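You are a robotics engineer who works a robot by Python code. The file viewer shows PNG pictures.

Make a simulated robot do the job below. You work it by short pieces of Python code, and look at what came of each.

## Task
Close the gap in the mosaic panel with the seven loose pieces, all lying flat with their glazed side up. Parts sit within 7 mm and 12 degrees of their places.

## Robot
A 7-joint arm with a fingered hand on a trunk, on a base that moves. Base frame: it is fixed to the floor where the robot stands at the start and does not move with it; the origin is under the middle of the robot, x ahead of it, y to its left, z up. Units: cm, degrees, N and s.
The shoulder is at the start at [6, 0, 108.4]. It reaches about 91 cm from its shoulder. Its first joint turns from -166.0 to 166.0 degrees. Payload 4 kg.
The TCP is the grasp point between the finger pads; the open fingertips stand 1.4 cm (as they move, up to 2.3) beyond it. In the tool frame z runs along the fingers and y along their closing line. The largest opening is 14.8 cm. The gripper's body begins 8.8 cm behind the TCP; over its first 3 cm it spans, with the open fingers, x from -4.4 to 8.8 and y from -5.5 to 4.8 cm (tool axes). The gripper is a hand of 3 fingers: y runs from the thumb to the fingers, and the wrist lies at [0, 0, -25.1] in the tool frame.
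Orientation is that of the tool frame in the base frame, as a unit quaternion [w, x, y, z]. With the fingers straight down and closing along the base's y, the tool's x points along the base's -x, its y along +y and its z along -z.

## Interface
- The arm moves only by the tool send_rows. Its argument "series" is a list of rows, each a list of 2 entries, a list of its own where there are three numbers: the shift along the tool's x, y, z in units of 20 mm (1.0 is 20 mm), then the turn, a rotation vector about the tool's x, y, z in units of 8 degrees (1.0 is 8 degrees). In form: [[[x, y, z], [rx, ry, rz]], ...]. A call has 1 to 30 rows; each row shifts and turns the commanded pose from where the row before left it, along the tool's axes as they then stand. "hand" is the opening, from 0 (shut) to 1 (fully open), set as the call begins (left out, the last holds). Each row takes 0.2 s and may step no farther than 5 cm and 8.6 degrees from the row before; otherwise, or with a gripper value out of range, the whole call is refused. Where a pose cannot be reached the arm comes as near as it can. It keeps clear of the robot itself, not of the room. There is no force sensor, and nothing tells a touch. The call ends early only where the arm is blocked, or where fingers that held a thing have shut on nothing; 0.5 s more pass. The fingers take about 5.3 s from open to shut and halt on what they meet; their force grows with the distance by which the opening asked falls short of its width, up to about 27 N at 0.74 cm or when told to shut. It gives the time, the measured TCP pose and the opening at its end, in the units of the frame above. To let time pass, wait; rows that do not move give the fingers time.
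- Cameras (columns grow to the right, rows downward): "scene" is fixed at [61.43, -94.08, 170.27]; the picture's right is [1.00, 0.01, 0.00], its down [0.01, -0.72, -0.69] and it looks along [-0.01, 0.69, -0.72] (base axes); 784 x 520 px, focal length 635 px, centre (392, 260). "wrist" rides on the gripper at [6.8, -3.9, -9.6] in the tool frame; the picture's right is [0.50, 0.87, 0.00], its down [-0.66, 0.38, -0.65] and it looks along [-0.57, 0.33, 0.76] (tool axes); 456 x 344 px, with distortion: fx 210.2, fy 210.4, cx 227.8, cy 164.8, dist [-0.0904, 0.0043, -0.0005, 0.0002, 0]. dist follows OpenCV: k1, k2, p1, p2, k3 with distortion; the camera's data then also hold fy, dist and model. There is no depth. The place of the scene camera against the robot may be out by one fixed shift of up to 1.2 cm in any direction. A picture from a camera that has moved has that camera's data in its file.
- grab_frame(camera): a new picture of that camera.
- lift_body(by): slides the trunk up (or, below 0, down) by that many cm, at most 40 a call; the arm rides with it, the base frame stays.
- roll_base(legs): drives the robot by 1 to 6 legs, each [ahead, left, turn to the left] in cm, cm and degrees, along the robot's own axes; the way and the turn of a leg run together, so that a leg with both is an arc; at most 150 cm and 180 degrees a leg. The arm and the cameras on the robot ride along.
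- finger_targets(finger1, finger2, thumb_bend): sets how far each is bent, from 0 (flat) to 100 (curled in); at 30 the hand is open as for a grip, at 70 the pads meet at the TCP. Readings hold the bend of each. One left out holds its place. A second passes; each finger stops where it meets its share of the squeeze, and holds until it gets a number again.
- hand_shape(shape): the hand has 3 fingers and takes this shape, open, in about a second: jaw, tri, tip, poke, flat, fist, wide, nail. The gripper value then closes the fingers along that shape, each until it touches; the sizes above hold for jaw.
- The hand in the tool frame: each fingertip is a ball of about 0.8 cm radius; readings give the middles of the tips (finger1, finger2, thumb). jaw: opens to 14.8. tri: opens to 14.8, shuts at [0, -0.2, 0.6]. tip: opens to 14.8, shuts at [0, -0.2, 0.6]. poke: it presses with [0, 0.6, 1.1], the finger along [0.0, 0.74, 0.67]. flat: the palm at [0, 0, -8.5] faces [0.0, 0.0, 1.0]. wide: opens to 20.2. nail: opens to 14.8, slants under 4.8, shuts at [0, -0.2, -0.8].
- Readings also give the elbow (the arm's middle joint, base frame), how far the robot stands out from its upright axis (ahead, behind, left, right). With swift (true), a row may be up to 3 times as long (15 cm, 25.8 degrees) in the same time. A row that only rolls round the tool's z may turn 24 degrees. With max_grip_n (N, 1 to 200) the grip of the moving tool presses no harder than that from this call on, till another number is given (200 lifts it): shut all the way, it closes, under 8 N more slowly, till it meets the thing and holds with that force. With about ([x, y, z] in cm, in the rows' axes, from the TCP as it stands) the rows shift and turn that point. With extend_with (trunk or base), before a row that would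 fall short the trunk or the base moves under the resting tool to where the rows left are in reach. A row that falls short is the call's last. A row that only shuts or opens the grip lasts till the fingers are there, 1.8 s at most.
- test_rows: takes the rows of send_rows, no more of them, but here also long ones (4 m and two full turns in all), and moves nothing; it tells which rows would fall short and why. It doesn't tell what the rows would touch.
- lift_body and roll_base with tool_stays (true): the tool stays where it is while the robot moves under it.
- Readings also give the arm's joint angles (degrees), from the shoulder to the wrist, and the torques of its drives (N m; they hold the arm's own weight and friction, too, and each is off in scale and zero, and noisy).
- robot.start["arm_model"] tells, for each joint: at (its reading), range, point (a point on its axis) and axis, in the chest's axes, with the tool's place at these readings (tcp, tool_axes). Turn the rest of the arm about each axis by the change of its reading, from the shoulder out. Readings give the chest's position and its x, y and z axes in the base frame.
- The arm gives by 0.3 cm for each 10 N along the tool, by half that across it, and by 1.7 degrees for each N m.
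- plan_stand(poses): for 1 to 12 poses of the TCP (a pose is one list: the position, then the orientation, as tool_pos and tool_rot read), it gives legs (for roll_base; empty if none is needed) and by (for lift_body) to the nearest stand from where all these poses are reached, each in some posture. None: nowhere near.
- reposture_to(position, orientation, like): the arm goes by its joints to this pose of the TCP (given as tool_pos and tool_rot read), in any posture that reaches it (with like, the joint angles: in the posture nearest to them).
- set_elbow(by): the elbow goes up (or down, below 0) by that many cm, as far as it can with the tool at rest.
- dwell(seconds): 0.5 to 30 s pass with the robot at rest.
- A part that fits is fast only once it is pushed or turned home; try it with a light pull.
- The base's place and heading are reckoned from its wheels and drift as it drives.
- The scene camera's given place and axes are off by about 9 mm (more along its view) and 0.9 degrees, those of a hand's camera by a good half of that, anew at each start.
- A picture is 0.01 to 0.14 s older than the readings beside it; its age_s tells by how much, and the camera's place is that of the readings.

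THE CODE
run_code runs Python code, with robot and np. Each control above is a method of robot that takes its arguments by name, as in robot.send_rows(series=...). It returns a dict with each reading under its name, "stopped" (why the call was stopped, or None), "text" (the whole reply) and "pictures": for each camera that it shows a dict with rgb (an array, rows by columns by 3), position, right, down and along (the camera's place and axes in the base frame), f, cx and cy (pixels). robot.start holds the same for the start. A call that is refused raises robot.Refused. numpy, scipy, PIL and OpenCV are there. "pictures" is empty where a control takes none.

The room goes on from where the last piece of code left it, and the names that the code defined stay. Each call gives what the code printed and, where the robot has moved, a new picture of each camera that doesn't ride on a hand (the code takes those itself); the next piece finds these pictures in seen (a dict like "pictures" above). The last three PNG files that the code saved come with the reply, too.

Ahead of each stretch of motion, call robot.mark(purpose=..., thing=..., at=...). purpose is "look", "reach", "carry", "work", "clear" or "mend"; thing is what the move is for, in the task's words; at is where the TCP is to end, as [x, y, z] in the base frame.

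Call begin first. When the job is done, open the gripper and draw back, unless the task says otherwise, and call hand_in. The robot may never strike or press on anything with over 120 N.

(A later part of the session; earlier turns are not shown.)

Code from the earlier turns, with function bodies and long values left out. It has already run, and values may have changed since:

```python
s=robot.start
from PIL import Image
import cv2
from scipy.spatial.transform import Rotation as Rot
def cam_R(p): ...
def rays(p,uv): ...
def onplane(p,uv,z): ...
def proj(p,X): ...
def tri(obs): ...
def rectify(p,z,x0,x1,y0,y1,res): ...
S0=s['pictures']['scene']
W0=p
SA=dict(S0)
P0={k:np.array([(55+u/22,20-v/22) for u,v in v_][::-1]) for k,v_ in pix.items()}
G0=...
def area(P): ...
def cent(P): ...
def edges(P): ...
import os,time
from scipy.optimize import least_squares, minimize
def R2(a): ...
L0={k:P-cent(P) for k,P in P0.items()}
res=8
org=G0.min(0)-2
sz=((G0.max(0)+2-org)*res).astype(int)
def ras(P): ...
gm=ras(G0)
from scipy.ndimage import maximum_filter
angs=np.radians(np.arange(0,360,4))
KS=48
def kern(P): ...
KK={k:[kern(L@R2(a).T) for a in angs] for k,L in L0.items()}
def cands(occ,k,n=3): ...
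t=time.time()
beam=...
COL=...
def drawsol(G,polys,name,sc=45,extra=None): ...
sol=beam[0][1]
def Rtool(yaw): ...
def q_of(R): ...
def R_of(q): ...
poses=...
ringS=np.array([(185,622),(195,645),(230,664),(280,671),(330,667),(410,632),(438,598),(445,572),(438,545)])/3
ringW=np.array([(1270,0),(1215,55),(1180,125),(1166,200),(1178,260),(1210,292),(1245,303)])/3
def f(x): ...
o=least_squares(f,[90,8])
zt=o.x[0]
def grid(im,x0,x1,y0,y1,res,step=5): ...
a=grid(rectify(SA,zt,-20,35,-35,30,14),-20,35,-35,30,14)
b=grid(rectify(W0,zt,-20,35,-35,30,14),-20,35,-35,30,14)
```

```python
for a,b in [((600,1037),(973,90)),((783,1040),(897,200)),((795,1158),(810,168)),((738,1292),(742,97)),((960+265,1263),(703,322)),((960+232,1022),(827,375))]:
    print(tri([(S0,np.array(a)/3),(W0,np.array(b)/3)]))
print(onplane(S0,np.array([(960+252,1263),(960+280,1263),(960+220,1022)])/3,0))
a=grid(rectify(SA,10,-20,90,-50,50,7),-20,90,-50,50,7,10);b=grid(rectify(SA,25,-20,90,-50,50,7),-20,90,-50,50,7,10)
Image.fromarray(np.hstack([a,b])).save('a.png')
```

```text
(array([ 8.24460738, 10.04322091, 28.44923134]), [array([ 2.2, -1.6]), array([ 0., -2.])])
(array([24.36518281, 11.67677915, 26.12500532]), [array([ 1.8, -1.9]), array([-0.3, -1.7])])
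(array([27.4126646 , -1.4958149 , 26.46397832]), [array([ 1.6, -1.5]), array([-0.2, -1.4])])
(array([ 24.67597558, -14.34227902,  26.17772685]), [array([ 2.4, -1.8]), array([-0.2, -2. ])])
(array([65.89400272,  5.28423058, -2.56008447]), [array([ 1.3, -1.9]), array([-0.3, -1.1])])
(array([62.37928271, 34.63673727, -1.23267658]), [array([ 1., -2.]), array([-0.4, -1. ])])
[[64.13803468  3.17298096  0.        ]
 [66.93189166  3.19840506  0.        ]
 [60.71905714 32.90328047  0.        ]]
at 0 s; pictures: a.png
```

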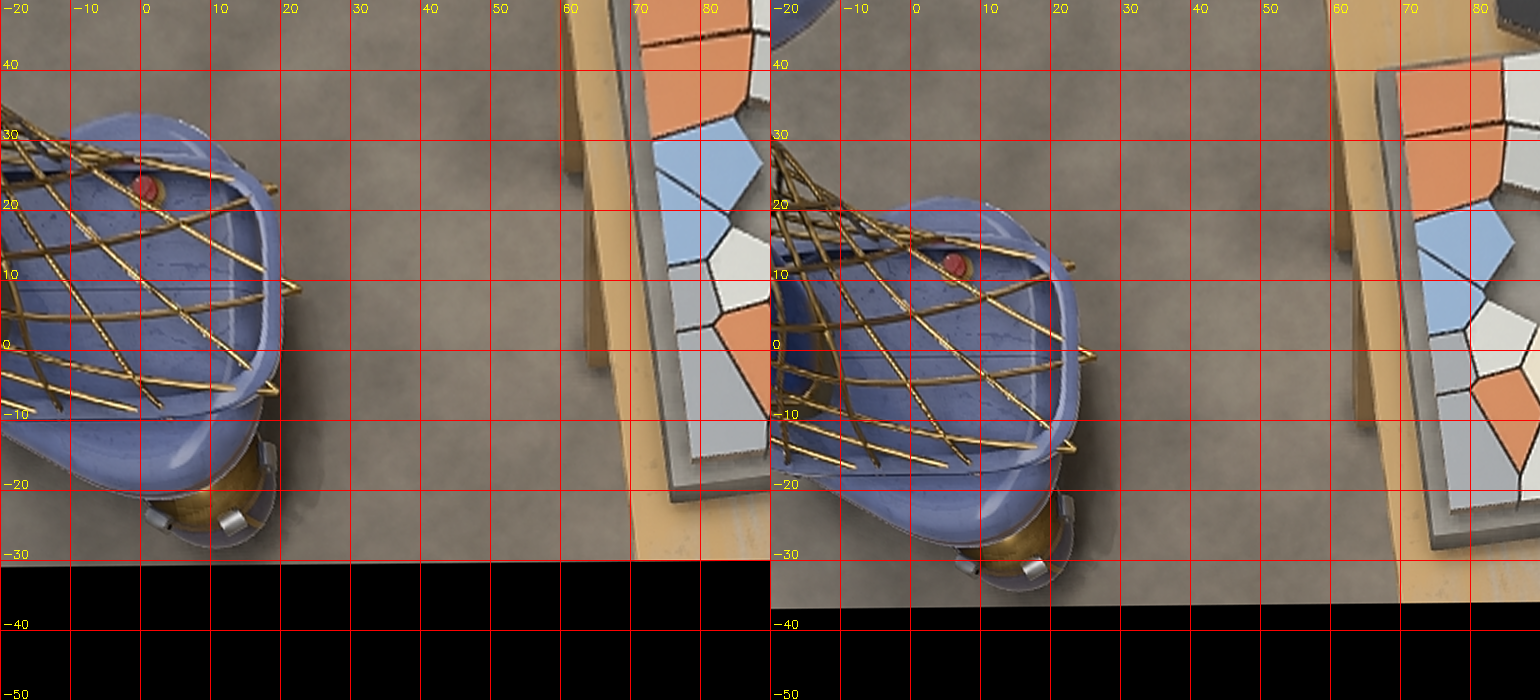

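```python
AM=s['arm_model'];AT=np.array(AM['at']);PT=np.array(AM['point']);AX=np.array(AM['axis']);RG=np.array(AM['range'])
def fk(q):
    R=np.eye(3);t=np.zeros(3);pts=[]
    for i in range(7):
        pts.append(R@PT[i]+t)
        Ri=Rot.from_rotvec(AX[i]/np.linalg.norm(AX[i])*np.radians(q[i]-AT[i])).as_matrix()
        t=R@(PT[i]-Ri@PT[i])+t;R=R@Ri
    return R@np.array(AM['tcp'])+t,R@np.array(AM['tool_axes']).T,np.array(pts)
for e in [2,10,20,30,40,60]:
    t_,R_,pts=fk([0,90-e/2,0,e,0,90-e/2,0]);print(e,np.linalg.norm(pts[5]-pts[1]).round(2),t_.round(1),R_.round(2).tolist())
# adjacency-based refinement
def normals(P):
    e=np.roll(P,-1,0)-P;n=np.c_[e[:,1],-e[:,0]];return n/np.linalg.norm(n,axis=1)[:,None]
print(G0.round(1))
# (piece,edge) against ('G',edge) or (piece,edge)
ADJ=[(('green',0),('G',14)),(('green',1),('G',15)),(('green',2),('G',0)),(('red',3),('G',1)),(('red',5),('G',3)),(('teal',3),('G',4)),(('black',5),('G',5)),(('black',0),('G',6)),(('black',1),('G',7)),(('white',5),('G',9)),(('white',0),('G',10)),(('white',1),('G',11)),(('yellow',0),('G',12)),(('yellow',1),('G',13)),
(('green',3),('red',2)),(('green',4),('yellow',2)),(('red',1),('yellow',3)),(('red',0),('blue',3)),(('red',6),('teal',2)),(('teal',1),('blue',0)),(('teal',0),('black',4)),(('blue',1),('white',3)),(('blue',2),('yellow',4)),(('yellow',5),('white',2))]
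names=list(L0)
def solve_tiling(L,G,init):
    def polys(x): 
        d={k:L[k]@R2(x[3*i]).T+x[3*i+1:3*i+3] for i,k in enumerate(names)};d['G']=G;return d
    def f(x):
        d=polys(x);r=[]
        for (a,i),(b,j) in ADJ:
            A=d[a];B=d[b];n=normals(B)[j]*(-1 if b=='G' else 1);m=(B[j]+B[(j+1)%len(B)])/2
            for v in (A[i],A[(i+1)%len(A)]): r.append((v-m)@n-(x[-1] if b=='G' else x[-2]))
        return np.array(r)
    x0=np.r_[np.concatenate([np.r_[init[k][0],init[k][1]] for k in names]),0.3,0.3]
    o=least_squares(f,x0);print('joint',o.x[-2:].round(3),'rms',o.fun.std().round(3),'max',np.abs(o.fun).max().round(3))
    return {k:(o.x[3*i],o.x[3*i+1:3*i+3]) for i,k in enumerate(names)}
sol1=solve_tiling(L0,G0,sol)
print({k:(round(np.degrees(v[0]),1),v[1].round(1)) for k,v in sol1.items()})
drawsol(G0,{k:L0[k]@R2(a).T+c for k,(a,c) in sol1.items()},'a.png')
```

```text
2 66.11 [ 72.1   0.  -25. ] [[0.0, 1.0, 0.0], [1.0, -0.0, 0.0], [0.0, 0.0, -1.0]]
10 66.38 [ 72.4   0.  -24.9] [[0.0, 1.0, 0.0], [1.0, -0.0, 0.0], [0.0, 0.0, -1.0]]
20 66.26 [ 72.3   0.  -24.8] [[0.0, 1.0, 0.0], [1.0, -0.0, 0.0], [0.0, 0.0, -1.0]]
30 65.64 [ 71.6   0.  -24.7] [[0.0, 1.0, 0.0], [1.0, -0.0, 0.0], [0.0, 0.0, -1.0]]
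40 64.51 [ 70.5   0.  -24.6] [[0.0, 1.0, 0.0], [1.0, -0.0, 0.0], [0.0, 0.0, -1.0]]
60 60.81 [ 66.8   0.  -24.4] [[0.0, 1.0, 0.0], [1.0, -0.0, 0.0], [0.0, 0.0, -1.0]]
[[ 73.6 -28.2]
 [ 75.7 -31.7]
 [ 73.2 -35.5]
 [ 73.4 -36.3]
 [ 77.6 -38.5]
 [ 80.6 -40.1]
 [ 81.4 -42.4]
 [ 85.5 -43.2]
 [ 88.3 -38. ]
 [ 89.1 -37.8]
 [ 92.9 -34.9]
 [ 90.1 -29.7]
 [ 85.7 -29. ]
 [ 83.8 -25.5]
 [ 80.1 -28.2]
 [ 74.6 -26.9]]
joint [0.316 0.236] rms 0.085 max 0.175
{'blue': (np.float64(39.5), array([ 83.7, -34.6])), 'white': (np.float64(140.3), array([ 88.6, -33.3])), 'yellow': (np.float64(189.4), array([ 82.4, -29.9])), 'teal': (np.float64(53.7), array([ 81.4, -37.7])), 'red': (np.float64(198.0), array([ 76.8, -34.9])), 'green': (np.float64(227.3), array([ 77. , -29.5])), 'black': (np.float64(9.3), array([ 84.4, -40.4]))}
at 0 s; pictures: a.png
```

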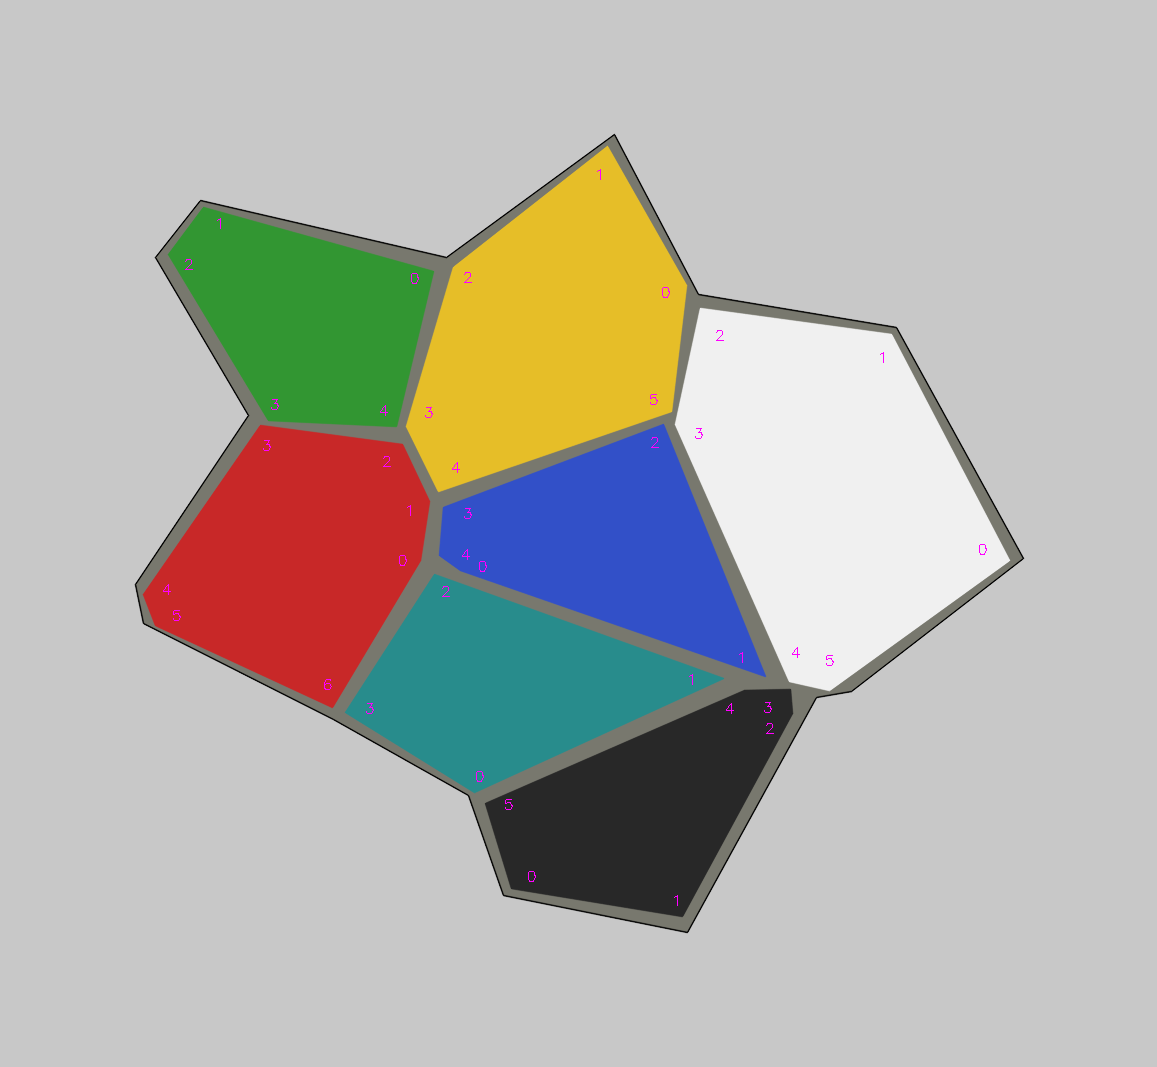

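```python
robot.mark(purpose='reach',thing='loose mosaic pieces',at=[61.5,-27.1,116.1])
r=robot.lift_body(by=6)
print(r['stopped'],r['stands out'])
r=robot.roll_base(legs=[[36.3,-4.5,0]])
print(r['text'])
VIEWS=[]
def snap(tag,r,n=3,scene=True):
    ps=[robot.grab_frame(camera='wrist')['pictures']['wrist'] for i in range(n)]
    p=dict(ps[-1]);p['rgb']=np.round(np.mean([q['rgb'] for q in ps],axis=0)).astype(np.uint8)
    v=dict(tag=tag,p=p,r={k:r[k] for k in r if k not in('pictures','text')})
    if scene: v['s']=robot.grab_frame(camera='scene')['pictures']['scene']
    VIEWS.append(v)
    Image.fromarray(p['rgb']).resize((456*3,344*3),Image.BICUBIC).save('w.png')
    print('view',len(VIEWS)-1,tag,[q['position'] for q in ps])
    return v
v=snap('stand',r)
```

```text
None [33.4, 28.5, 31.9, 31.7]
time_s: 4.7
tool_pos: [60.75, -27.21, 116.05]
tool_rot: [0.0, 0.005, 1.0, -0.001]
width: 14.77
shape: jaw
bend: [30.0, 30.0, 30.0]
fingertips: [[7.07, 4.1, 0.64], [-7.07, 4.12, 0.53], [-0.02, -8.19, 0.6]]
joint angles: [16.4, -11.3, -29.0, 118.6, -5.8, 71.4, -133.0]
joint torques: [-0.58, -2.81, 0.36, -6.2, 0.01, -0.06, -0.06]
elbow: [38.27, -5.0, 147.86]
trunk travel left (down, up): [-57.9, 1.1]
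robot x, y, heading: [35.81, -4.41, -0.5]
stands out: [33.4, 34.1, 31.9, 31.8]
chest position: [35.61, -4.32, 114.24]
chest axes: [[1.0, -0.0088, 0.0002], [0.0088, 1.0, -0.0001], [-0.0001, 0.0001, 1.0]]
view 0 stand [array([ 53.87, -31.03, 125.53]), array([ 53.87, -31.03, 125.53]), array([ 53.87, -31.03, 125.53])]
at 5 s; pictures: scene, w.png
```

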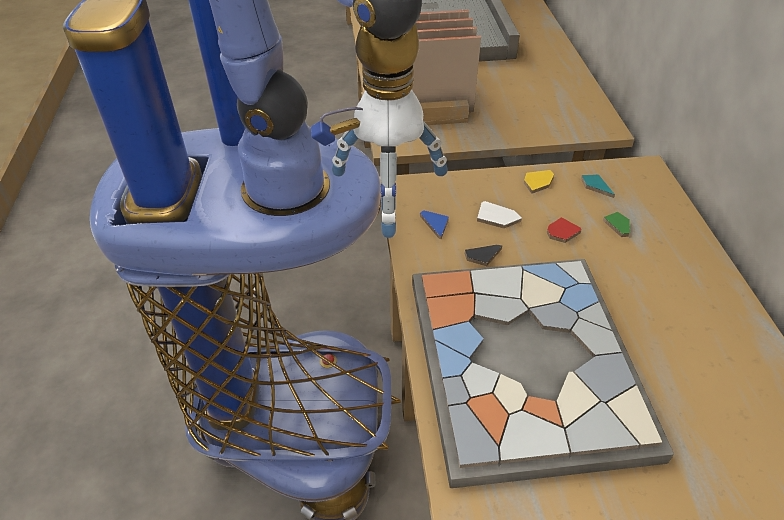

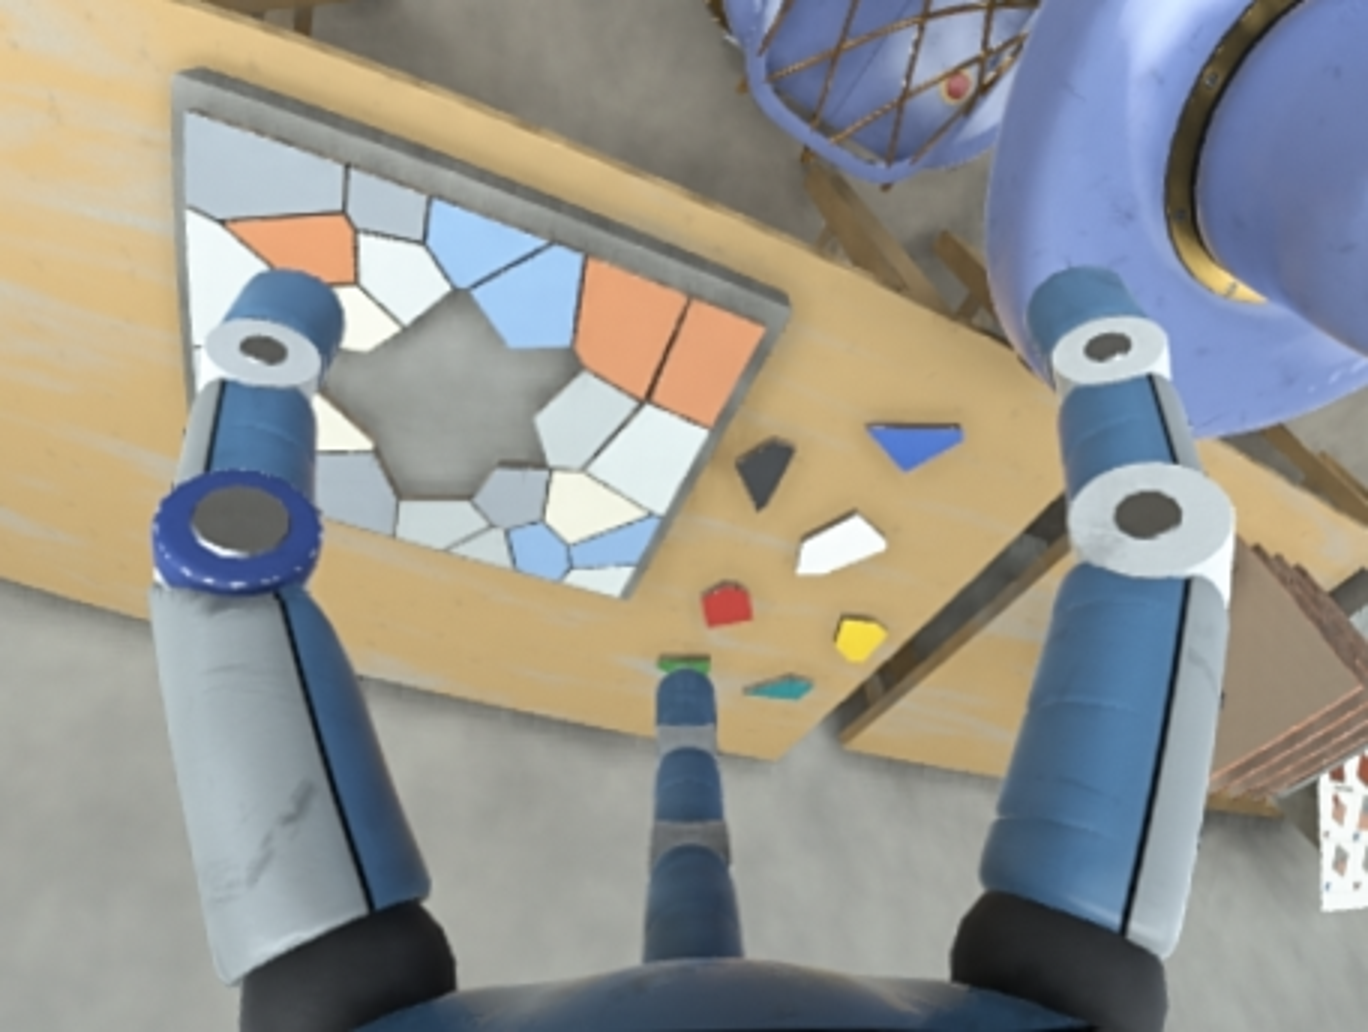

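```python
FA=np.radians([150,30,270])
def pdist(P,q):
    # distance of an outside point to convex polygon, closest point, edge index, margin from the edge's ends
    e=np.roll(P,-1,0)-P;l=np.linalg.norm(e,axis=1);t=((q-P)*e).sum(1)/l
    c=P+e*(np.clip(t,0,l)/l)[:,None];d=np.linalg.norm(q-c,axis=1);i=d.argmin()
    inside=cv2.pointPolygonTest(P.astype(np.float32),(float(q[0]),float(q[1])),False)>0
    return (-d[i] if inside else d[i]),c[i],i,min(t[i],l[i]-t[i])
def grasp(L,yaw,rb=0.8):
    D=np.c_[np.cos(FA+np.radians(yaw)),np.sin(FA+np.radians(yaw))]
    o=least_squares(lambda x:[pdist(L,x[:2]+x[2]*d)[0]-rb for d in D],[0,0,3.2])
    c=o.x[:2];r=o.x[2];I=[pdist(L,c+r*d) for d in D]
    N=np.array([(c+r*d-i[1])/rb for d,i in zip(D,I)]);C=np.array([i[1] for i in I])
    ang=np.degrees(np.arctan2(D[:,0]*N[:,1]-D[:,1]*N[:,0],(D*N).sum(1)))
    def fr(z):
        U=C-z;return np.abs(np.degrees(np.arctan2(U[:,0]*N[:,1]-U[:,1]*N[:,0],(U*N).sum(1)))).max()
    m=minimize(fr,c,method='Nelder-Mead')
    return dict(yaw=yaw,c=c,r=r,ang=ang,fr=m.fun,edge=[int(i[2]) for i in I],marg=min(i[3] for i in I))
for k,L in L0.items():
    print(k)
    for yaw in range(0,120,5):
        g=grasp(L,yaw)
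        if np.abs(g['ang']).max()<36 and g['marg']>0.2: print('  ',yaw,g['c'].round(2),round(g['r'],2),g['ang'].round(0),round(g['fr'],1),g['edge'],round(g['marg'],2))
```

```text
blue
   40 [ 0.49 -0.17] 2.91 [21.  1. 33.] 24.8 [0, 2, 1] 1.54
   45 [ 0.45 -0.08] 2.84 [16. -4. 28.] 18.2 [0, 2, 1] 1.86
   50 [0.41 0.01] 2.79 [11. -9. 23.] 11.3 [0, 2, 1] 2.16
   55 [0.38 0.1 ] 2.77 [  6. -14.  18.] 4.3 [0, 2, 1] 2.45
   60 [0.34 0.19] 2.76 [  1. -19.  13.] 2.8 [0, 2, 1] 2.38
   65 [0.3  0.27] 2.78 [ -4. -24.   8.] 9.8 [0, 2, 1] 2.07
   70 [0.27 0.36] 2.82 [ -9. -29.   3.] 16.8 [0, 2, 1] 1.76
   75 [0.23 0.45] 2.89 [-14. -34.  -2.] 23.4 [0, 2, 1] 1.43
white
   0 [-0.55  0.33] 3.98 [ 16.  34. -23.] 7.8 [5, 3, 0] 1.11
   5 [-0.54  0.14] 3.96 [ 11.  29. -28.] 1.3 [5, 3, 0] 1.1
   10 [-0.53 -0.04] 3.97 [  6.  24. -33.] 5.2 [5, 3, 0] 0.71
   65 [ 0.91 -0.56] 4.05 [ 32. -31. -33.] 10.3 [0, 3, 1] 0.71
yellow
   35 [-0.17  0.29] 3.65 [-21.  35.  -6.] 9.1 [5, 4, 1] 0.33
   65 [-0.42 -0.29] 3.55 [-15.   5.  -1.] 4.8 [0, 4, 2] 0.38
   70 [-0.46 -0.35] 3.59 [-20.  -0.  -6.] 11.2 [0, 4, 2] 0.63
   75 [-0.51 -0.4 ] 3.65 [-25.  -5. -11.] 17.5 [0, 4, 2] 0.88
   80 [-0.55 -0.46] 3.74 [-30. -10. -16.] 23.7 [0, 4, 2] 0.66
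   85 [-0.6  -0.52] 3.87 [-35. -15. -21.] 29.6 [0, 4, 2] 0.25
teal
   0 [-0.65  0.45] 3.15 [ 35. -13. -29.] 9.0 [3, 1, 0] 0.43
   5 [-0.49  0.19] 3.14 [ 30. -18. -34.] 23.6 [3, 1, 0] 0.94
   75 [-0.19  0.45] 3.09 [ 16. -11.  32.] 15.3 [0, 2, 1] 0.4
   80 [-0.32  0.54] 3.04 [ 11. -16.  27.] 8.5 [0, 2, 1] 0.51
   85 [-0.45  0.64] 3.03 [  6. -21.  22.] 1.7 [0, 2, 1] 0.62
   90 [-0.57  0.73] 3.03 [  1. -26.  17.] 5.2 [0, 2, 1] 0.58
   95 [-0.7   0.83] 3.06 [ -4. -31.  12.] 12.1 [0, 2, 1] 0.21
red
   15 [-0.07  0.06] 3.5 [-12.   2.  22.] 6.0 [0, 5, 3] 0.34
   20 [-0.13  0.13] 3.49 [-17.  -3.  17.] 0.6 [0, 5, 3] 0.59
   25 [-0.19  0.2 ] 3.5 [-22.  -8.  12.] 7.1 [0, 5, 3] 0.47
   30 [-0.25  0.27] 3.54 [-27. -13.   7.] 13.6 [0, 5, 3] 0.22
   70 [-0.19 -0.16] 3.72 [ 25.  31. -33.] 2.8 [2, 6, 3] 0.34
   95 [ 0.58 -0.16] 3.71 [-0.  6. -1.] 1.8 [2, 6, 4] 0.34
green
   40 [0.25 0.38] 3.09 [ 17. -30.  34.] 13.2 [0, 3, 2] 0.43
   65 [0.01 0.73] 2.93 [-8. 24.  9.] 11.6 [0, 4, 2] 0.31
   70 [-0.03  0.63] 2.9 [-13.  19.   4.] 4.7 [0, 4, 2] 0.63
   75 [-0.06  0.54] 2.9 [-18.  14.  -1.] 2.3 [0, 4, 2] 0.95
   80 [-0.09  0.44] 2.91 [-23.   9.  -6.] 9.2 [0, 4, 2] 0.8
   85 [-0.12  0.34] 2.96 [-28.   4. -11.] 16.0 [0, 4, 2] 0.64
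   90 [-0.15  0.24] 3.02 [-33.  -1. -16.] 22.6 [0, 4, 2] 0.48
black
   70 [-0.33 -0.57] 2.77 [ 31.   4. -18.] 9.3 [0, 4, 1] 0.99
   75 [-0.16 -0.52] 2.76 [ 26.  -1. -23.] 2.3 [0, 4, 1] 1.35
   80 [ 0.   -0.46] 2.76 [ 21.  -6. -28.] 13.8 [0, 4, 1] 1.71
   85 [ 0.17 -0.41] 2.79 [ 16. -11. -33.] 12.2 [0, 4, 1] 1.77
at 5 s; pictures: none, as the robot has not moved
```

```python
from scipy.interpolate import BSpline
def yaw_of(R):
    x=R.as_matrix()[:,0];return np.degrees(np.arctan2(-x[1],-x[0]))
def cur(r):
    R=R_of(r['tool_rot']);y=yaw_of(R);P=np.array(r['tool_pos'])
    sh=np.array(r['chest position'])+[6,0,0];az=np.degrees(np.arctan2(P[1]-sh[1],P[0]-sh[0]))
    ye=az-90-r['joint angles'][6];y+=360*np.round((ye-y)/360)
    return P,R,y
def make_rows(r,pts,yaw,vmax=4.0,wmax=8.2,acc=1.3,turn=(0,1),vend=None,vstart=None,start=None):
    P,R,y0=cur(r) if start is None else start
    C=np.array([P]+[np.array(p,float) for p in pts]);k=min(2,len(C)-1)
    kn=np.r_[[0]*k,np.linspace(0,1,len(C)-k+1),[1]*k]
    u=np.linspace(0,1,2000);X=BSpline(kn,C,k)(u)
    sl=np.r_[0,np.cumsum(np.linalg.norm(np.diff(X,axis=0),axis=1))];Lt=max(sl[-1],1e-6)
    a=np.clip((sl/Lt-turn[0])/(turn[1]-turn[0]),0,1)
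    if turn!=(0,1): a=a*a*(3-2*a)
    Y=y0+(yaw-y0)*a
    ds=np.maximum(np.diff(sl),np.abs(np.diff(Y))*vmax/wmax)+1e-9
    S=np.r_[0,np.cumsum(ds)];Sm=(S[1:]+S[:-1])/2
    v=np.minimum(vmax,np.minimum(np.sqrt(2*(vstart or acc)*Sm),np.sqrt(2*(vend or acc)*(S[-1]-Sm))))
    T=np.r_[0,np.cumsum(ds/v)];n=max(1,int(np.ceil(T[-1])))
    ts=np.linspace(0,T[-1],n+1)[1:]
    tilt=(Rtool(y0).inv()*R).as_rotvec()
    rows=[];Pp,Rp=P,R
    for i,t in enumerate(ts):
        Pn=np.array([np.interp(t,T,X[:,j]) for j in range(3)]);Rn=Rtool(np.interp(t,T,Y))*Rot.from_rotvec(tilt*(1-(i+1)/n))
        rows.append([(Rp.inv().apply(Pn-Pp)/2).tolist(),((Rp.inv()*Rn).as_rotvec(degrees=True)/8).tolist()]);Pp,Rp=Pn,Rn
    return rows
def show(r):
    P,R,y=cur(r)
    print('t',r['time_s'],'stop',r['stopped'],'pos',P,'yaw',round(y,2),'lean',np.degrees(R.as_matrix()[:2,2]).round(2),'w',r['width'],'bend',r['bend'],'\n tips',r['fingertips'],'\n q',r['joint angles'],'tau',r['joint torques'],'\n chest',r['chest position'],'elbow',r['elbow'])
def go(pts,yaw,hand=None,grip=None,**kw):
    global r,CMD
    rows=make_rows(r,pts,yaw,**kw)
    assert len(rows)<=30,len(rows)
    a={}
    if hand is not None:a['hand']=float(hand)
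    if grip is not None:a['max_grip_n']=grip
    r=robot.send_rows(series=rows,**a);CMD=(np.array(pts[-1],float),Rtool(yaw),yaw)
    print(len(rows),'rows; aim',np.round(pts[-1],2),round(yaw,2));show(r);return r
rows=make_rows(r,[[66.5,-10,102]],-42);print(robot.test_rows(series=rows)['text'])
robot.mark(purpose='reach',thing='blue loose piece',at=[69.5,-0.6,86.3])
go([[66.5,-10,102]],-42,hand=0.38)
print(r.keys(),r['pictures'].keys())
v=snap('way',r)
```

```text
every row is in reach
fingertips at the last pose, as now bent (base frame): [[64.0, -2.1, 101.4], [74.5, -11.6, 101.4], [61.0, -16.0, 101.4]]
9 rows; aim [ 66.5 -10.  102. ] -42
t 7.0 stop None pos [ 66.57  -9.98 101.97] yaw -42.09 lean [-0.36  0.02] w 5.39 bend [58.0, 58.0, 55.0] 
 tips [[2.71, 1.53, 0.47], [-2.78, 1.55, 0.5], [-0.01, -3.53, 0.53]] 
 q [9.0, -5.1, -3.0, 141.8, -0.6, 43.6, -60.0] tau [0.29, -4.99, -0.33, -5.38, 0.01, 0.07, -0.08] 
 chest [35.62, -4.32, 114.24] elbow [42.37, -4.32, 148.31]
dict_keys(['stopped', 'text', 'time_s', 'tool_pos', 'tool_rot', 'width', 'shape', 'bend', 'fingertips', 'joint angles', 'joint torques', 'elbow', "joints allow a turn about the tool's z of", 'trunk travel left (down, up)', 'robot x, y, heading', 'stands out', 'chest position', 'chest axes', 'pictures']) dict_keys([])
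view 1 way [array([ 58.97,  -8.29, 111.57]), array([ 58.97,  -8.29, 111.57]), array([ 58.97,  -8.29, 111.57])]
at 7 s; pictures: scene, w.png
```

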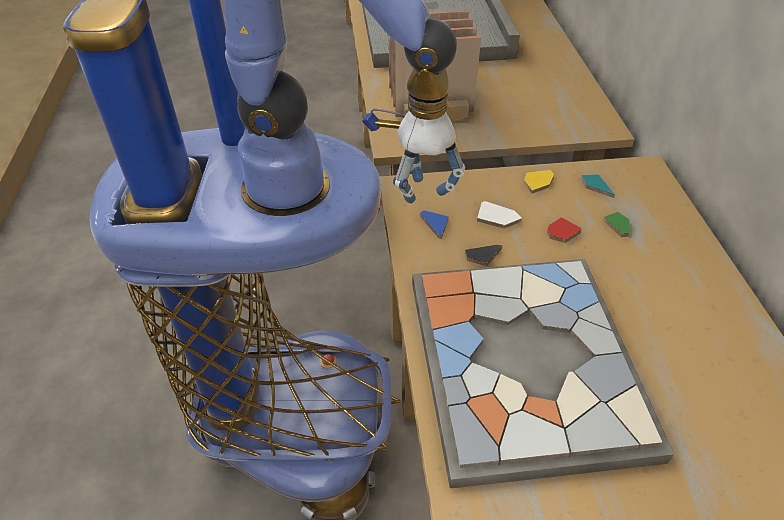

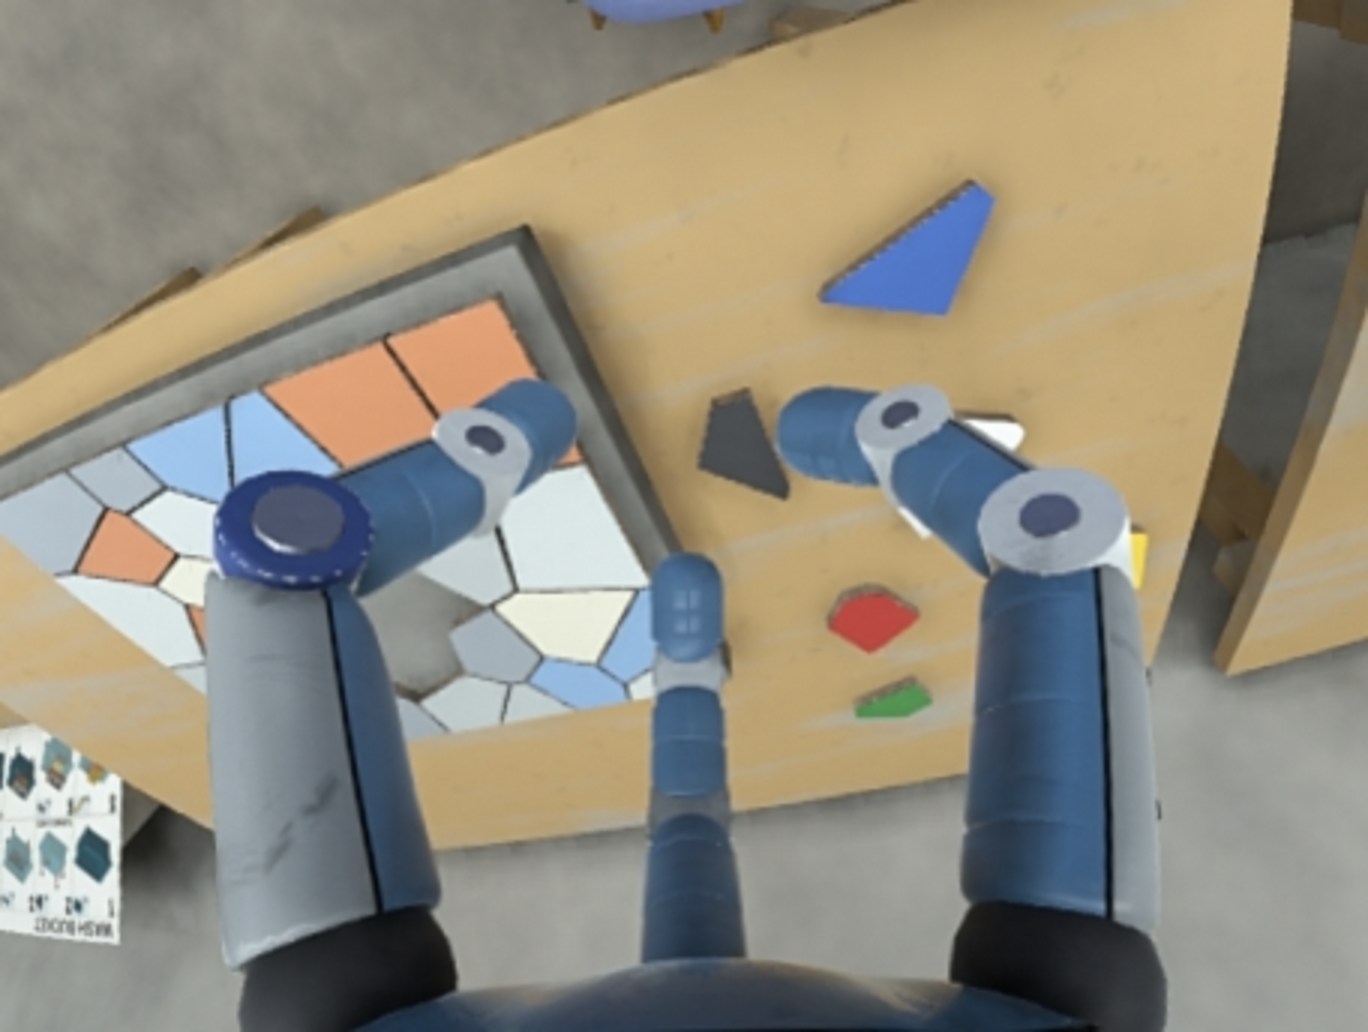

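```python
w=robot.grab_frame(camera='wrist');print(w['text'])
print(np.abs(w['pictures']['wrist']['rgb'].astype(float)-VIEWS[1]['p']['rgb']).max())
print(robot.test_rows(series=[[[0,0,0],[0,0,0]]])['text'])
def toolcam(v):
    R=R_of(v['r']['tool_rot']);P=np.array(v['r']['tool_pos'])
    return R.inv().apply(v['p']['position']-P),R.inv().as_matrix()@cam_R(v['p'])
for v in VIEWS: print(toolcam(v))
def circ3(c,o,rad,n=72):
    d=c-o;D=np.linalg.norm(d);d/=D;a=np.cross(d,[0,0,1.]);a/=np.linalg.norm(a);b=np.cross(d,a)
    t=np.linspace(0,2*np.pi,n,endpoint=False);rr=rad*np.sqrt(1-rad**2/D**2)
    return c-d*rad**2/D+rr*(np.outer(np.cos(t),a)+np.outer(np.sin(t),b))
def up(p,k=3): return np.array(Image.fromarray(p['rgb']).resize((p['rgb'].shape[1]*k,p['rgb'].shape[0]*k),Image.BICUBIC))
def pl(im,uv,k=3,col=(255,0,0),closed=True):
    if (uv<-900).any(): return
    cv2.polylines(im,[np.round(((uv+0.5)*k-0.5)*16).astype(np.int32)],closed,col,1,cv2.LINE_AA,shift=4)
ims=[]
for v in VIEWS:
    p=v['p'];im=up(p,4);R=R_of(v['r']['tool_rot']);P=np.array(v['r']['tool_pos'])
    for t in v['r']['fingertips']: pl(im,proj(p,circ3(P+R.apply(t),p['position'],0.8)),4)
    ims.append(im[320:1020,250:1600])
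Image.fromarray(np.vstack(ims)).save('a.png')
```

```text
taken
14.0
every row is in reach
fingertips at the last pose, as now bent (base frame): [[65.6, -6.9, 101.5], [69.6, -10.6, 101.5], [64.2, -12.5, 101.5]]
(array([ 6.8413622 , -3.90755908, -9.47227244]), array([[ 5.00582196e-01, -6.55237676e-01, -5.65765059e-01],
       [ 8.65739253e-01,  3.78864836e-01,  3.27088178e-01],
       [-3.64392526e-05, -6.53552465e-01,  7.56853012e-01]]))
(array([ 6.81936701, -3.87881463, -9.55128948]), array([[ 0.50047062, -0.65342861, -0.56800683],
       [ 0.86571469,  0.37919587,  0.32668637],
       [ 0.00196152, -0.65512913,  0.75542743]]))
at 7 s; pictures: scene, a.png
```

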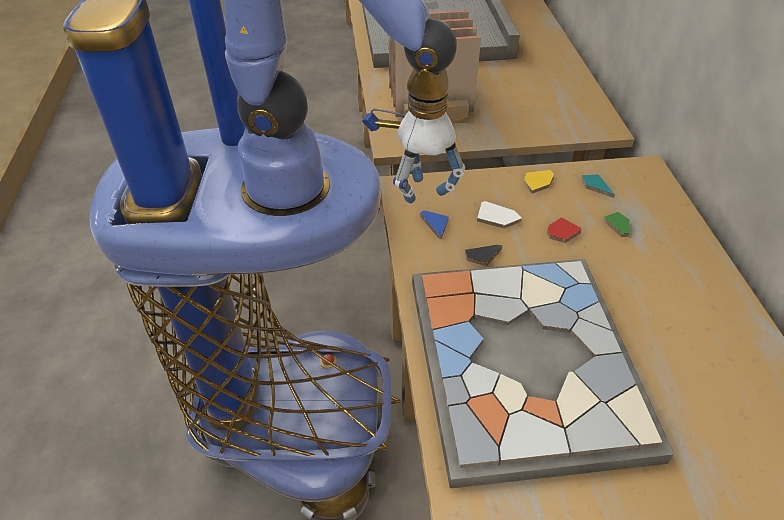

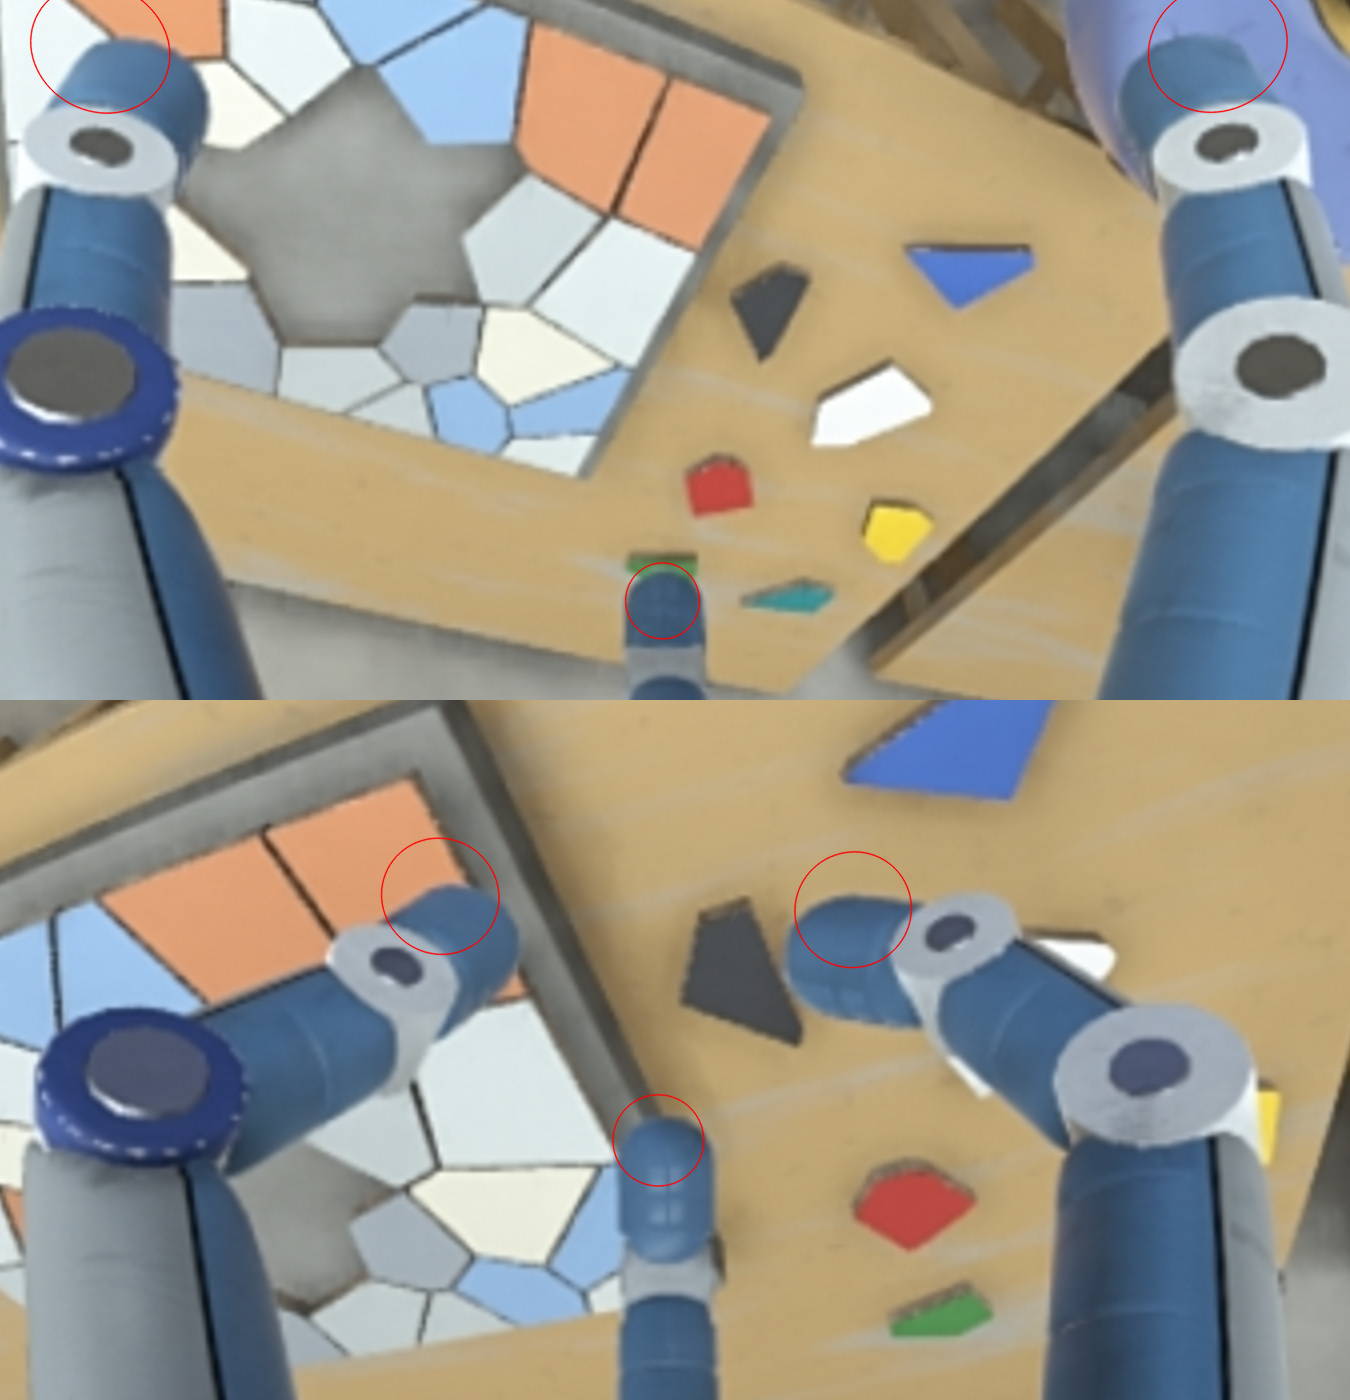

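```python
from scipy.ndimage import map_coordinates, gaussian_filter1d
import copy
HC0=np.array([6.82,-3.92,-9.56]);HR0=Rot.from_matrix((toolcam(VIEWS[0])[1]+toolcam(VIEWS[1])[1])/2)
JP=dict(A=(432,148),B=(437,263),C=(257,289),D=(612,290),E=(638,140),F=(634,337),G=(755,304),H=(786,238),I=(844,210),J=(776,105),K=(891,212),L=(809,354),M=(902,303),N=(812,380),O=(919,437),P=(772,434),Q=(834,547),R=(931,534),S=(748,613),T=(816,730),U=(832,736),V=(947,665),W=(904,884),X=(679,826),Y=(670,730),Z=(683,912),a=(554,765),b=(580,712),c=(508,781),d=(467,702),e=(497,626),f=(464,890),g=(463,938),h=(388,720),i=(375,740),j=(313,750),k=(365,634),l=(301,644),m=(404,579),n=(400,560),o=(281,486),p=(275,439),q=(410,400),r=(431,372))
JN=list(JP);JL=[(JN.index(a),JN.index(b)) for a,b in 'AB BC BD DE DF FG GH HE HI IJ IK GL LM NO NP QR ST UV UW TX XY XZ Xa ab ac cd de cf fg dh fi ij hk kl km no pq Br'.split()]
J0=np.array([(55+u/22,-10-v/22) for u,v in JP.values()])
# parameter store: value, prior mean, prior sigma
PV={};PM={};PS={}
def addp(k,val,sig): PV[k]=np.array(val,float);PM[k]=PV[k].copy();PS[k]=np.broadcast_to(np.array(sig,float),PV[k].shape).copy()
addp('he',np.zeros(6),[.5,.5,.5,.6,.6,.6]);addp('sc',np.zeros(6),[1.3,1.3,1.3,1,1,1])
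addp('z',[85,87.5],3);addp('J',J0,1.5);addp('G',G0,1.5)
for k in names: addp('L'+k,L0[k],0.15);addp('p0'+k,np.r_[cent(P0[k]),0],[5,5,5])
def measured_tool(v):
    R1=R_of(v['r']['tool_rot']);P1=np.array(v['r']['tool_pos'])
    R2_=Rot.from_matrix(cam_R(v['p']))*HR0.inv();P2=v['p']['position']-R2_.apply(HC0)
    return (P1+P2)/2,R1*Rot.from_rotvec((R1.inv()*R2_).as_rotvec()*0.5)
def regview(i,state=None,sig=(.035,.08)):
    v=VIEWS[i];v['T']=measured_tool(v);v['state']=dict(state if state is not None else STATE)
    addp('v%d'%i,np.zeros(6),[sig[0]]*3+[sig[1]]*3)
STATE={k:'p0'+k for k in names}
for i in range(2): regview(i)
def toolpose(i,V=None):
    V=V or PV;P,R=VIEWS[i]['T'];d=V['v%d'%i];return P+d[:3],Rot.from_rotvec(d[3:],degrees=True)*R
def handcam(V=None):
    V=V or PV;return HC0+V['he'][:3],Rot.from_rotvec(V['he'][3:],degrees=True)*HR0
SCN={'s':dict(p=SA,state=dict(STATE))}
def campose(i,V=None):
    V=V or PV
    if isinstance(i,str): return SA['position']+V['sc'][:3],(Rot.from_rotvec(V['sc'][3:],degrees=True)*Rot.from_matrix(cam_R(SA))).as_matrix()
    P,R=toolpose(i,V);c,H=handcam(V);return P+R.apply(c),(R*H).as_matrix()
def getv(i): return SCN[i] if isinstance(i,str) else VIEWS[i]
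def cam(i):
    p=dict(getv(i)['p']);o,R=campose(i);p.update(position=o,right=R[:,0],down=R[:,1],along=R[:,2]);return p
def nrm(p,uv):
    q=dict(p);q.update(right=[1,0,0],down=[0,1,0],along=[0,0,1]);r_=rays(q,uv);return r_/r_[:,2:]
def pts3(obj,V=None):
    V=V or PV
    if obj in('J','G'): return np.c_[V[obj],np.full(len(V[obj]),V['z'][1])]
    k=obj[2:];x=V[obj];P=V['L'+k]@R2(np.radians(x[2])).T+x[:2]
    return np.c_[P,np.full(len(P),V['z'][0] if obj[1]=='0' else V['z'][1]+(V['dz'][0] if 'dz' in V else 0))]
EOBS={};POBS={};TOBS=[]
for i,f_,pp in [(0,2,[(85,50),(125,39),(165,48),(195,72),(208,105)]),(0,0,[(1122,105),(1130,72),(1160,45),(1200,35),(1235,45)]),(0,1,[(627,605),(638,582),(665,571),(692,582),(703,605)]),
  (1,2,[(430,890),(460,884),(490,893),(512,915),(518,945),(505,978)]),(1,0,[(850,896),(815,906),(792,930),(786,960),(797,990)]),(1,1,[(620,1160),(632,1130),(665,1117),(698,1130),(713,1160)])]:
    uv=(np.array(pp,float)+[250,320-700*i]+0.5)/4-0.5;n=nrm(VIEWS[i]['p'],uv);TOBS.append((np.array(VIEWS[i]['r']['fingertips'][f_]),n/np.linalg.norm(n,axis=1)[:,None]))
addp('rb',[0.85],0.1)
def view_res(i,V):
    out=[];o,R=campose(i,V);f=getv(i)['p']['f']
    for obj,idx,n in POBS.get(i,[]):
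        c=(pts3(obj,V)[idx]-o)@R;out.append((c[:2]/c[2]-n[:2])*f/1.0)
    for obj,(ia,ib,N,Wt) in EOBS.get(i,{}).items():
        c=(pts3(obj,V)-o)@R;l=np.cross(c[ia],c[ib]);l/=np.linalg.norm(l[:,:2],axis=1)[:,None]
        out.append((l*N).sum(1)*f*Wt)
    return np.concatenate(out) if out else np.zeros(0)
def tip_res(V):
    c,H=handcam(V);return np.concatenate([(np.linalg.norm(np.cross(H.apply(n),t-c),axis=1)-V['rb'][0])/0.06 for t,n in TOBS])
def deps(i):
    d={'sc'} if isinstance(i,str) else {'he','v%d'%i}
    for obj in [o[0] for o in POBS.get(i,[])]+list(EOBS.get(i,{})):
        d|={obj,'z','dz'}
        if obj not in 'JG': d.add('L'+obj[2:])
    return d
def bundle(free=None,it=6,verbose=True):
    global COV
    keys=[k for k in PV if free is None or k in free];off={};n=0
    for k in keys: off[k]=n;n+=PV[k].size
    ids=list(dict.fromkeys(list(POBS)+list(EOBS)))
    blocks=[(lambda V,i=i:view_res(i,V),deps(i),i) for i in ids]+[(tip_res,{'he','rb'},'tips')]
    for _ in range(it):
        Hs=np.zeros((n,n));g=np.zeros(n);st={}
        for k in keys:
            sl=slice(off[k],off[k]+PV[k].size);w=1/PS[k].ravel()**2
            Hs[sl,sl]+=np.diag(w);g[sl]+=w*(PV[k]-PM[k]).ravel()
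        for fn,dp,nm in blocks:
            ks=[k for k in keys if k in dp]
            if not ks: continue
            r0=fn(PV)
            if not len(r0): continue
            cols=[];idx=[]
            for k in ks:
                a=PV[k].reshape(-1)
                for j in range(a.size):
                    a[j]+=1e-5;cols.append((fn(PV)-r0)/1e-5);a[j]-=1e-5;idx.append(off[k]+j)
            Jm=np.array(cols).T;w=1/(1+(r0/2.5)**2) if nm in EOBS else np.ones(len(r0))
            Hs[np.ix_(idx,idx)]+=Jm.T@(Jm*w[:,None]);g[idx]+=Jm.T@(w*r0);st[nm]=(len(r0),round(float(np.sqrt(np.mean(r0**2))),2))
        d=-np.linalg.solve(Hs,g)
        for k in keys: PV[k]=np.ascontiguousarray(PV[k]+d[off[k]:off[k]+PV[k].size].reshape(PV[k].shape))
        if np.abs(d).max()<2e-3: break
    sd=np.sqrt(np.diag(np.linalg.inv(Hs)));COV={k:sd[off[k]:off[k]+PV[k].size] for k in keys}
    if verbose:
        print(st)
        for k in ['he','sc','z','dz','rb']:
            if k in keys: print(k,PV[k].round(2),'+-',COV[k].round(2))
for k in PV: PV[k]=np.ascontiguousarray(PV[k])
def addpts(i,lst,k=3):
    POBS[i]=[(o,(JN.index(j) if o=='J' else j),nrm(getv(i)['p'],(np.array(uv,float)+0.5)/k-0.5)[0]) for o,j,uv in lst]
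POBS['s']=[('J',j,nrm(SA,proj(SA,np.r_[J0[j],87.5]))[0]) for j in range(len(J0))]+[('G',j,nrm(SA,proj(SA,np.r_[G0[j],87.5]))[0]) for j in range(len(G0))]+[('p0'+k,j,nrm(SA,proj(SA,np.r_[P0[k][j],85]))[0]) for k in names for j in range(len(P0[k]))]
addpts(0,[('J','B',(645,401)),('J','f',(346,213)),('J','k',(425,242)),('J','D',(585,470)),('J','Q',(398,499)),('J','H',(569,546)),('p0blue',1,(868,428)),('p0blue',2,(907,472)),('p0white',0,(858,516)),('p0white',2,(796,574)),('p0red',3,(708,627)),('p0teal',1,(744,692)),('p0black',1,(736,467))])
addpts(1,[('J','C',(386,338)),('J','o',(227,399)),('J','k',(165,487)),('J','f',(75,572)),('J','D',(517,591)),('J','G',(542,656)),('J','H',(597,664)),('J','N',(507,686)),('p0blue',1,(822,302)),('p0blue',2,(947,315)),('p0black',1,(698,467)),('p0red',3,(869,653)),('p0green',3,(909,716))])
PS['J'][:]=30;PS['G'][:]=30
bundle()
for k in names: print(k,PV['p0'+k].round(2))
def overlay(i,name,k=3,crop=None,extra=None):
    p=cam(i);im=up(p,k)
    def seg(a,b,col): pl(im,proj(p,np.linspace(a,b,8)),k,col,False)
    X=pts3('J')
    for a,b in JL: seg(X[a],X[b],(0,255,0))
    for obj in ['G']+list(getv(i)['state'].values()):
        X=pts3(obj)
        for j in range(len(X)): seg(X[j],X[(j+1)%len(X)],(255,0,0) if obj=='G' else (255,0,255))
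    if not isinstance(i,str):
        P,R=toolpose(i)
        for t in VIEWS[i]['r']['fingertips']: pl(im,proj(p,circ3(P+R.apply(t),p['position'],0.8)),k,(255,255,0))
    if extra: extra(im,p,k)
    if crop: im=im[crop[2]*k:crop[3]*k,crop[0]*k:crop[1]*k]
    Image.fromarray(im).save(name)
overlay(0,'a.png');overlay(1,'b.png')
```

```text
{'s': (198, 1.18), 0: (26, 4.77), 1: (26, 2.63), 'tips': (31, 0.8)}
he [ 0.52 -0.6  -0.27 -0.39  0.99 -0.19] +- [0.05 0.05 0.06 0.2  0.2  0.14]
sc [-5.25  6.08 -3.71 -0.32 -1.79 -2.57] +- [0.59 0.49 0.75 0.36 0.32 0.25]
z [84.92 88.6 ] +- [0.26 0.17]
rb [0.87] +- [0.02]
blue [69.92  0.1  -3.19]
white [82.2   2.09 -1.88]
yellow [92.39 12.75 -1.42]
teal [104.13  11.52  -2.53]
red [94.43 -1.65  2.83]
green [105.43  -0.33  -2.06]
black [78.06 -8.57 -1.18]
at 7 s; pictures: a.png, b.png
```

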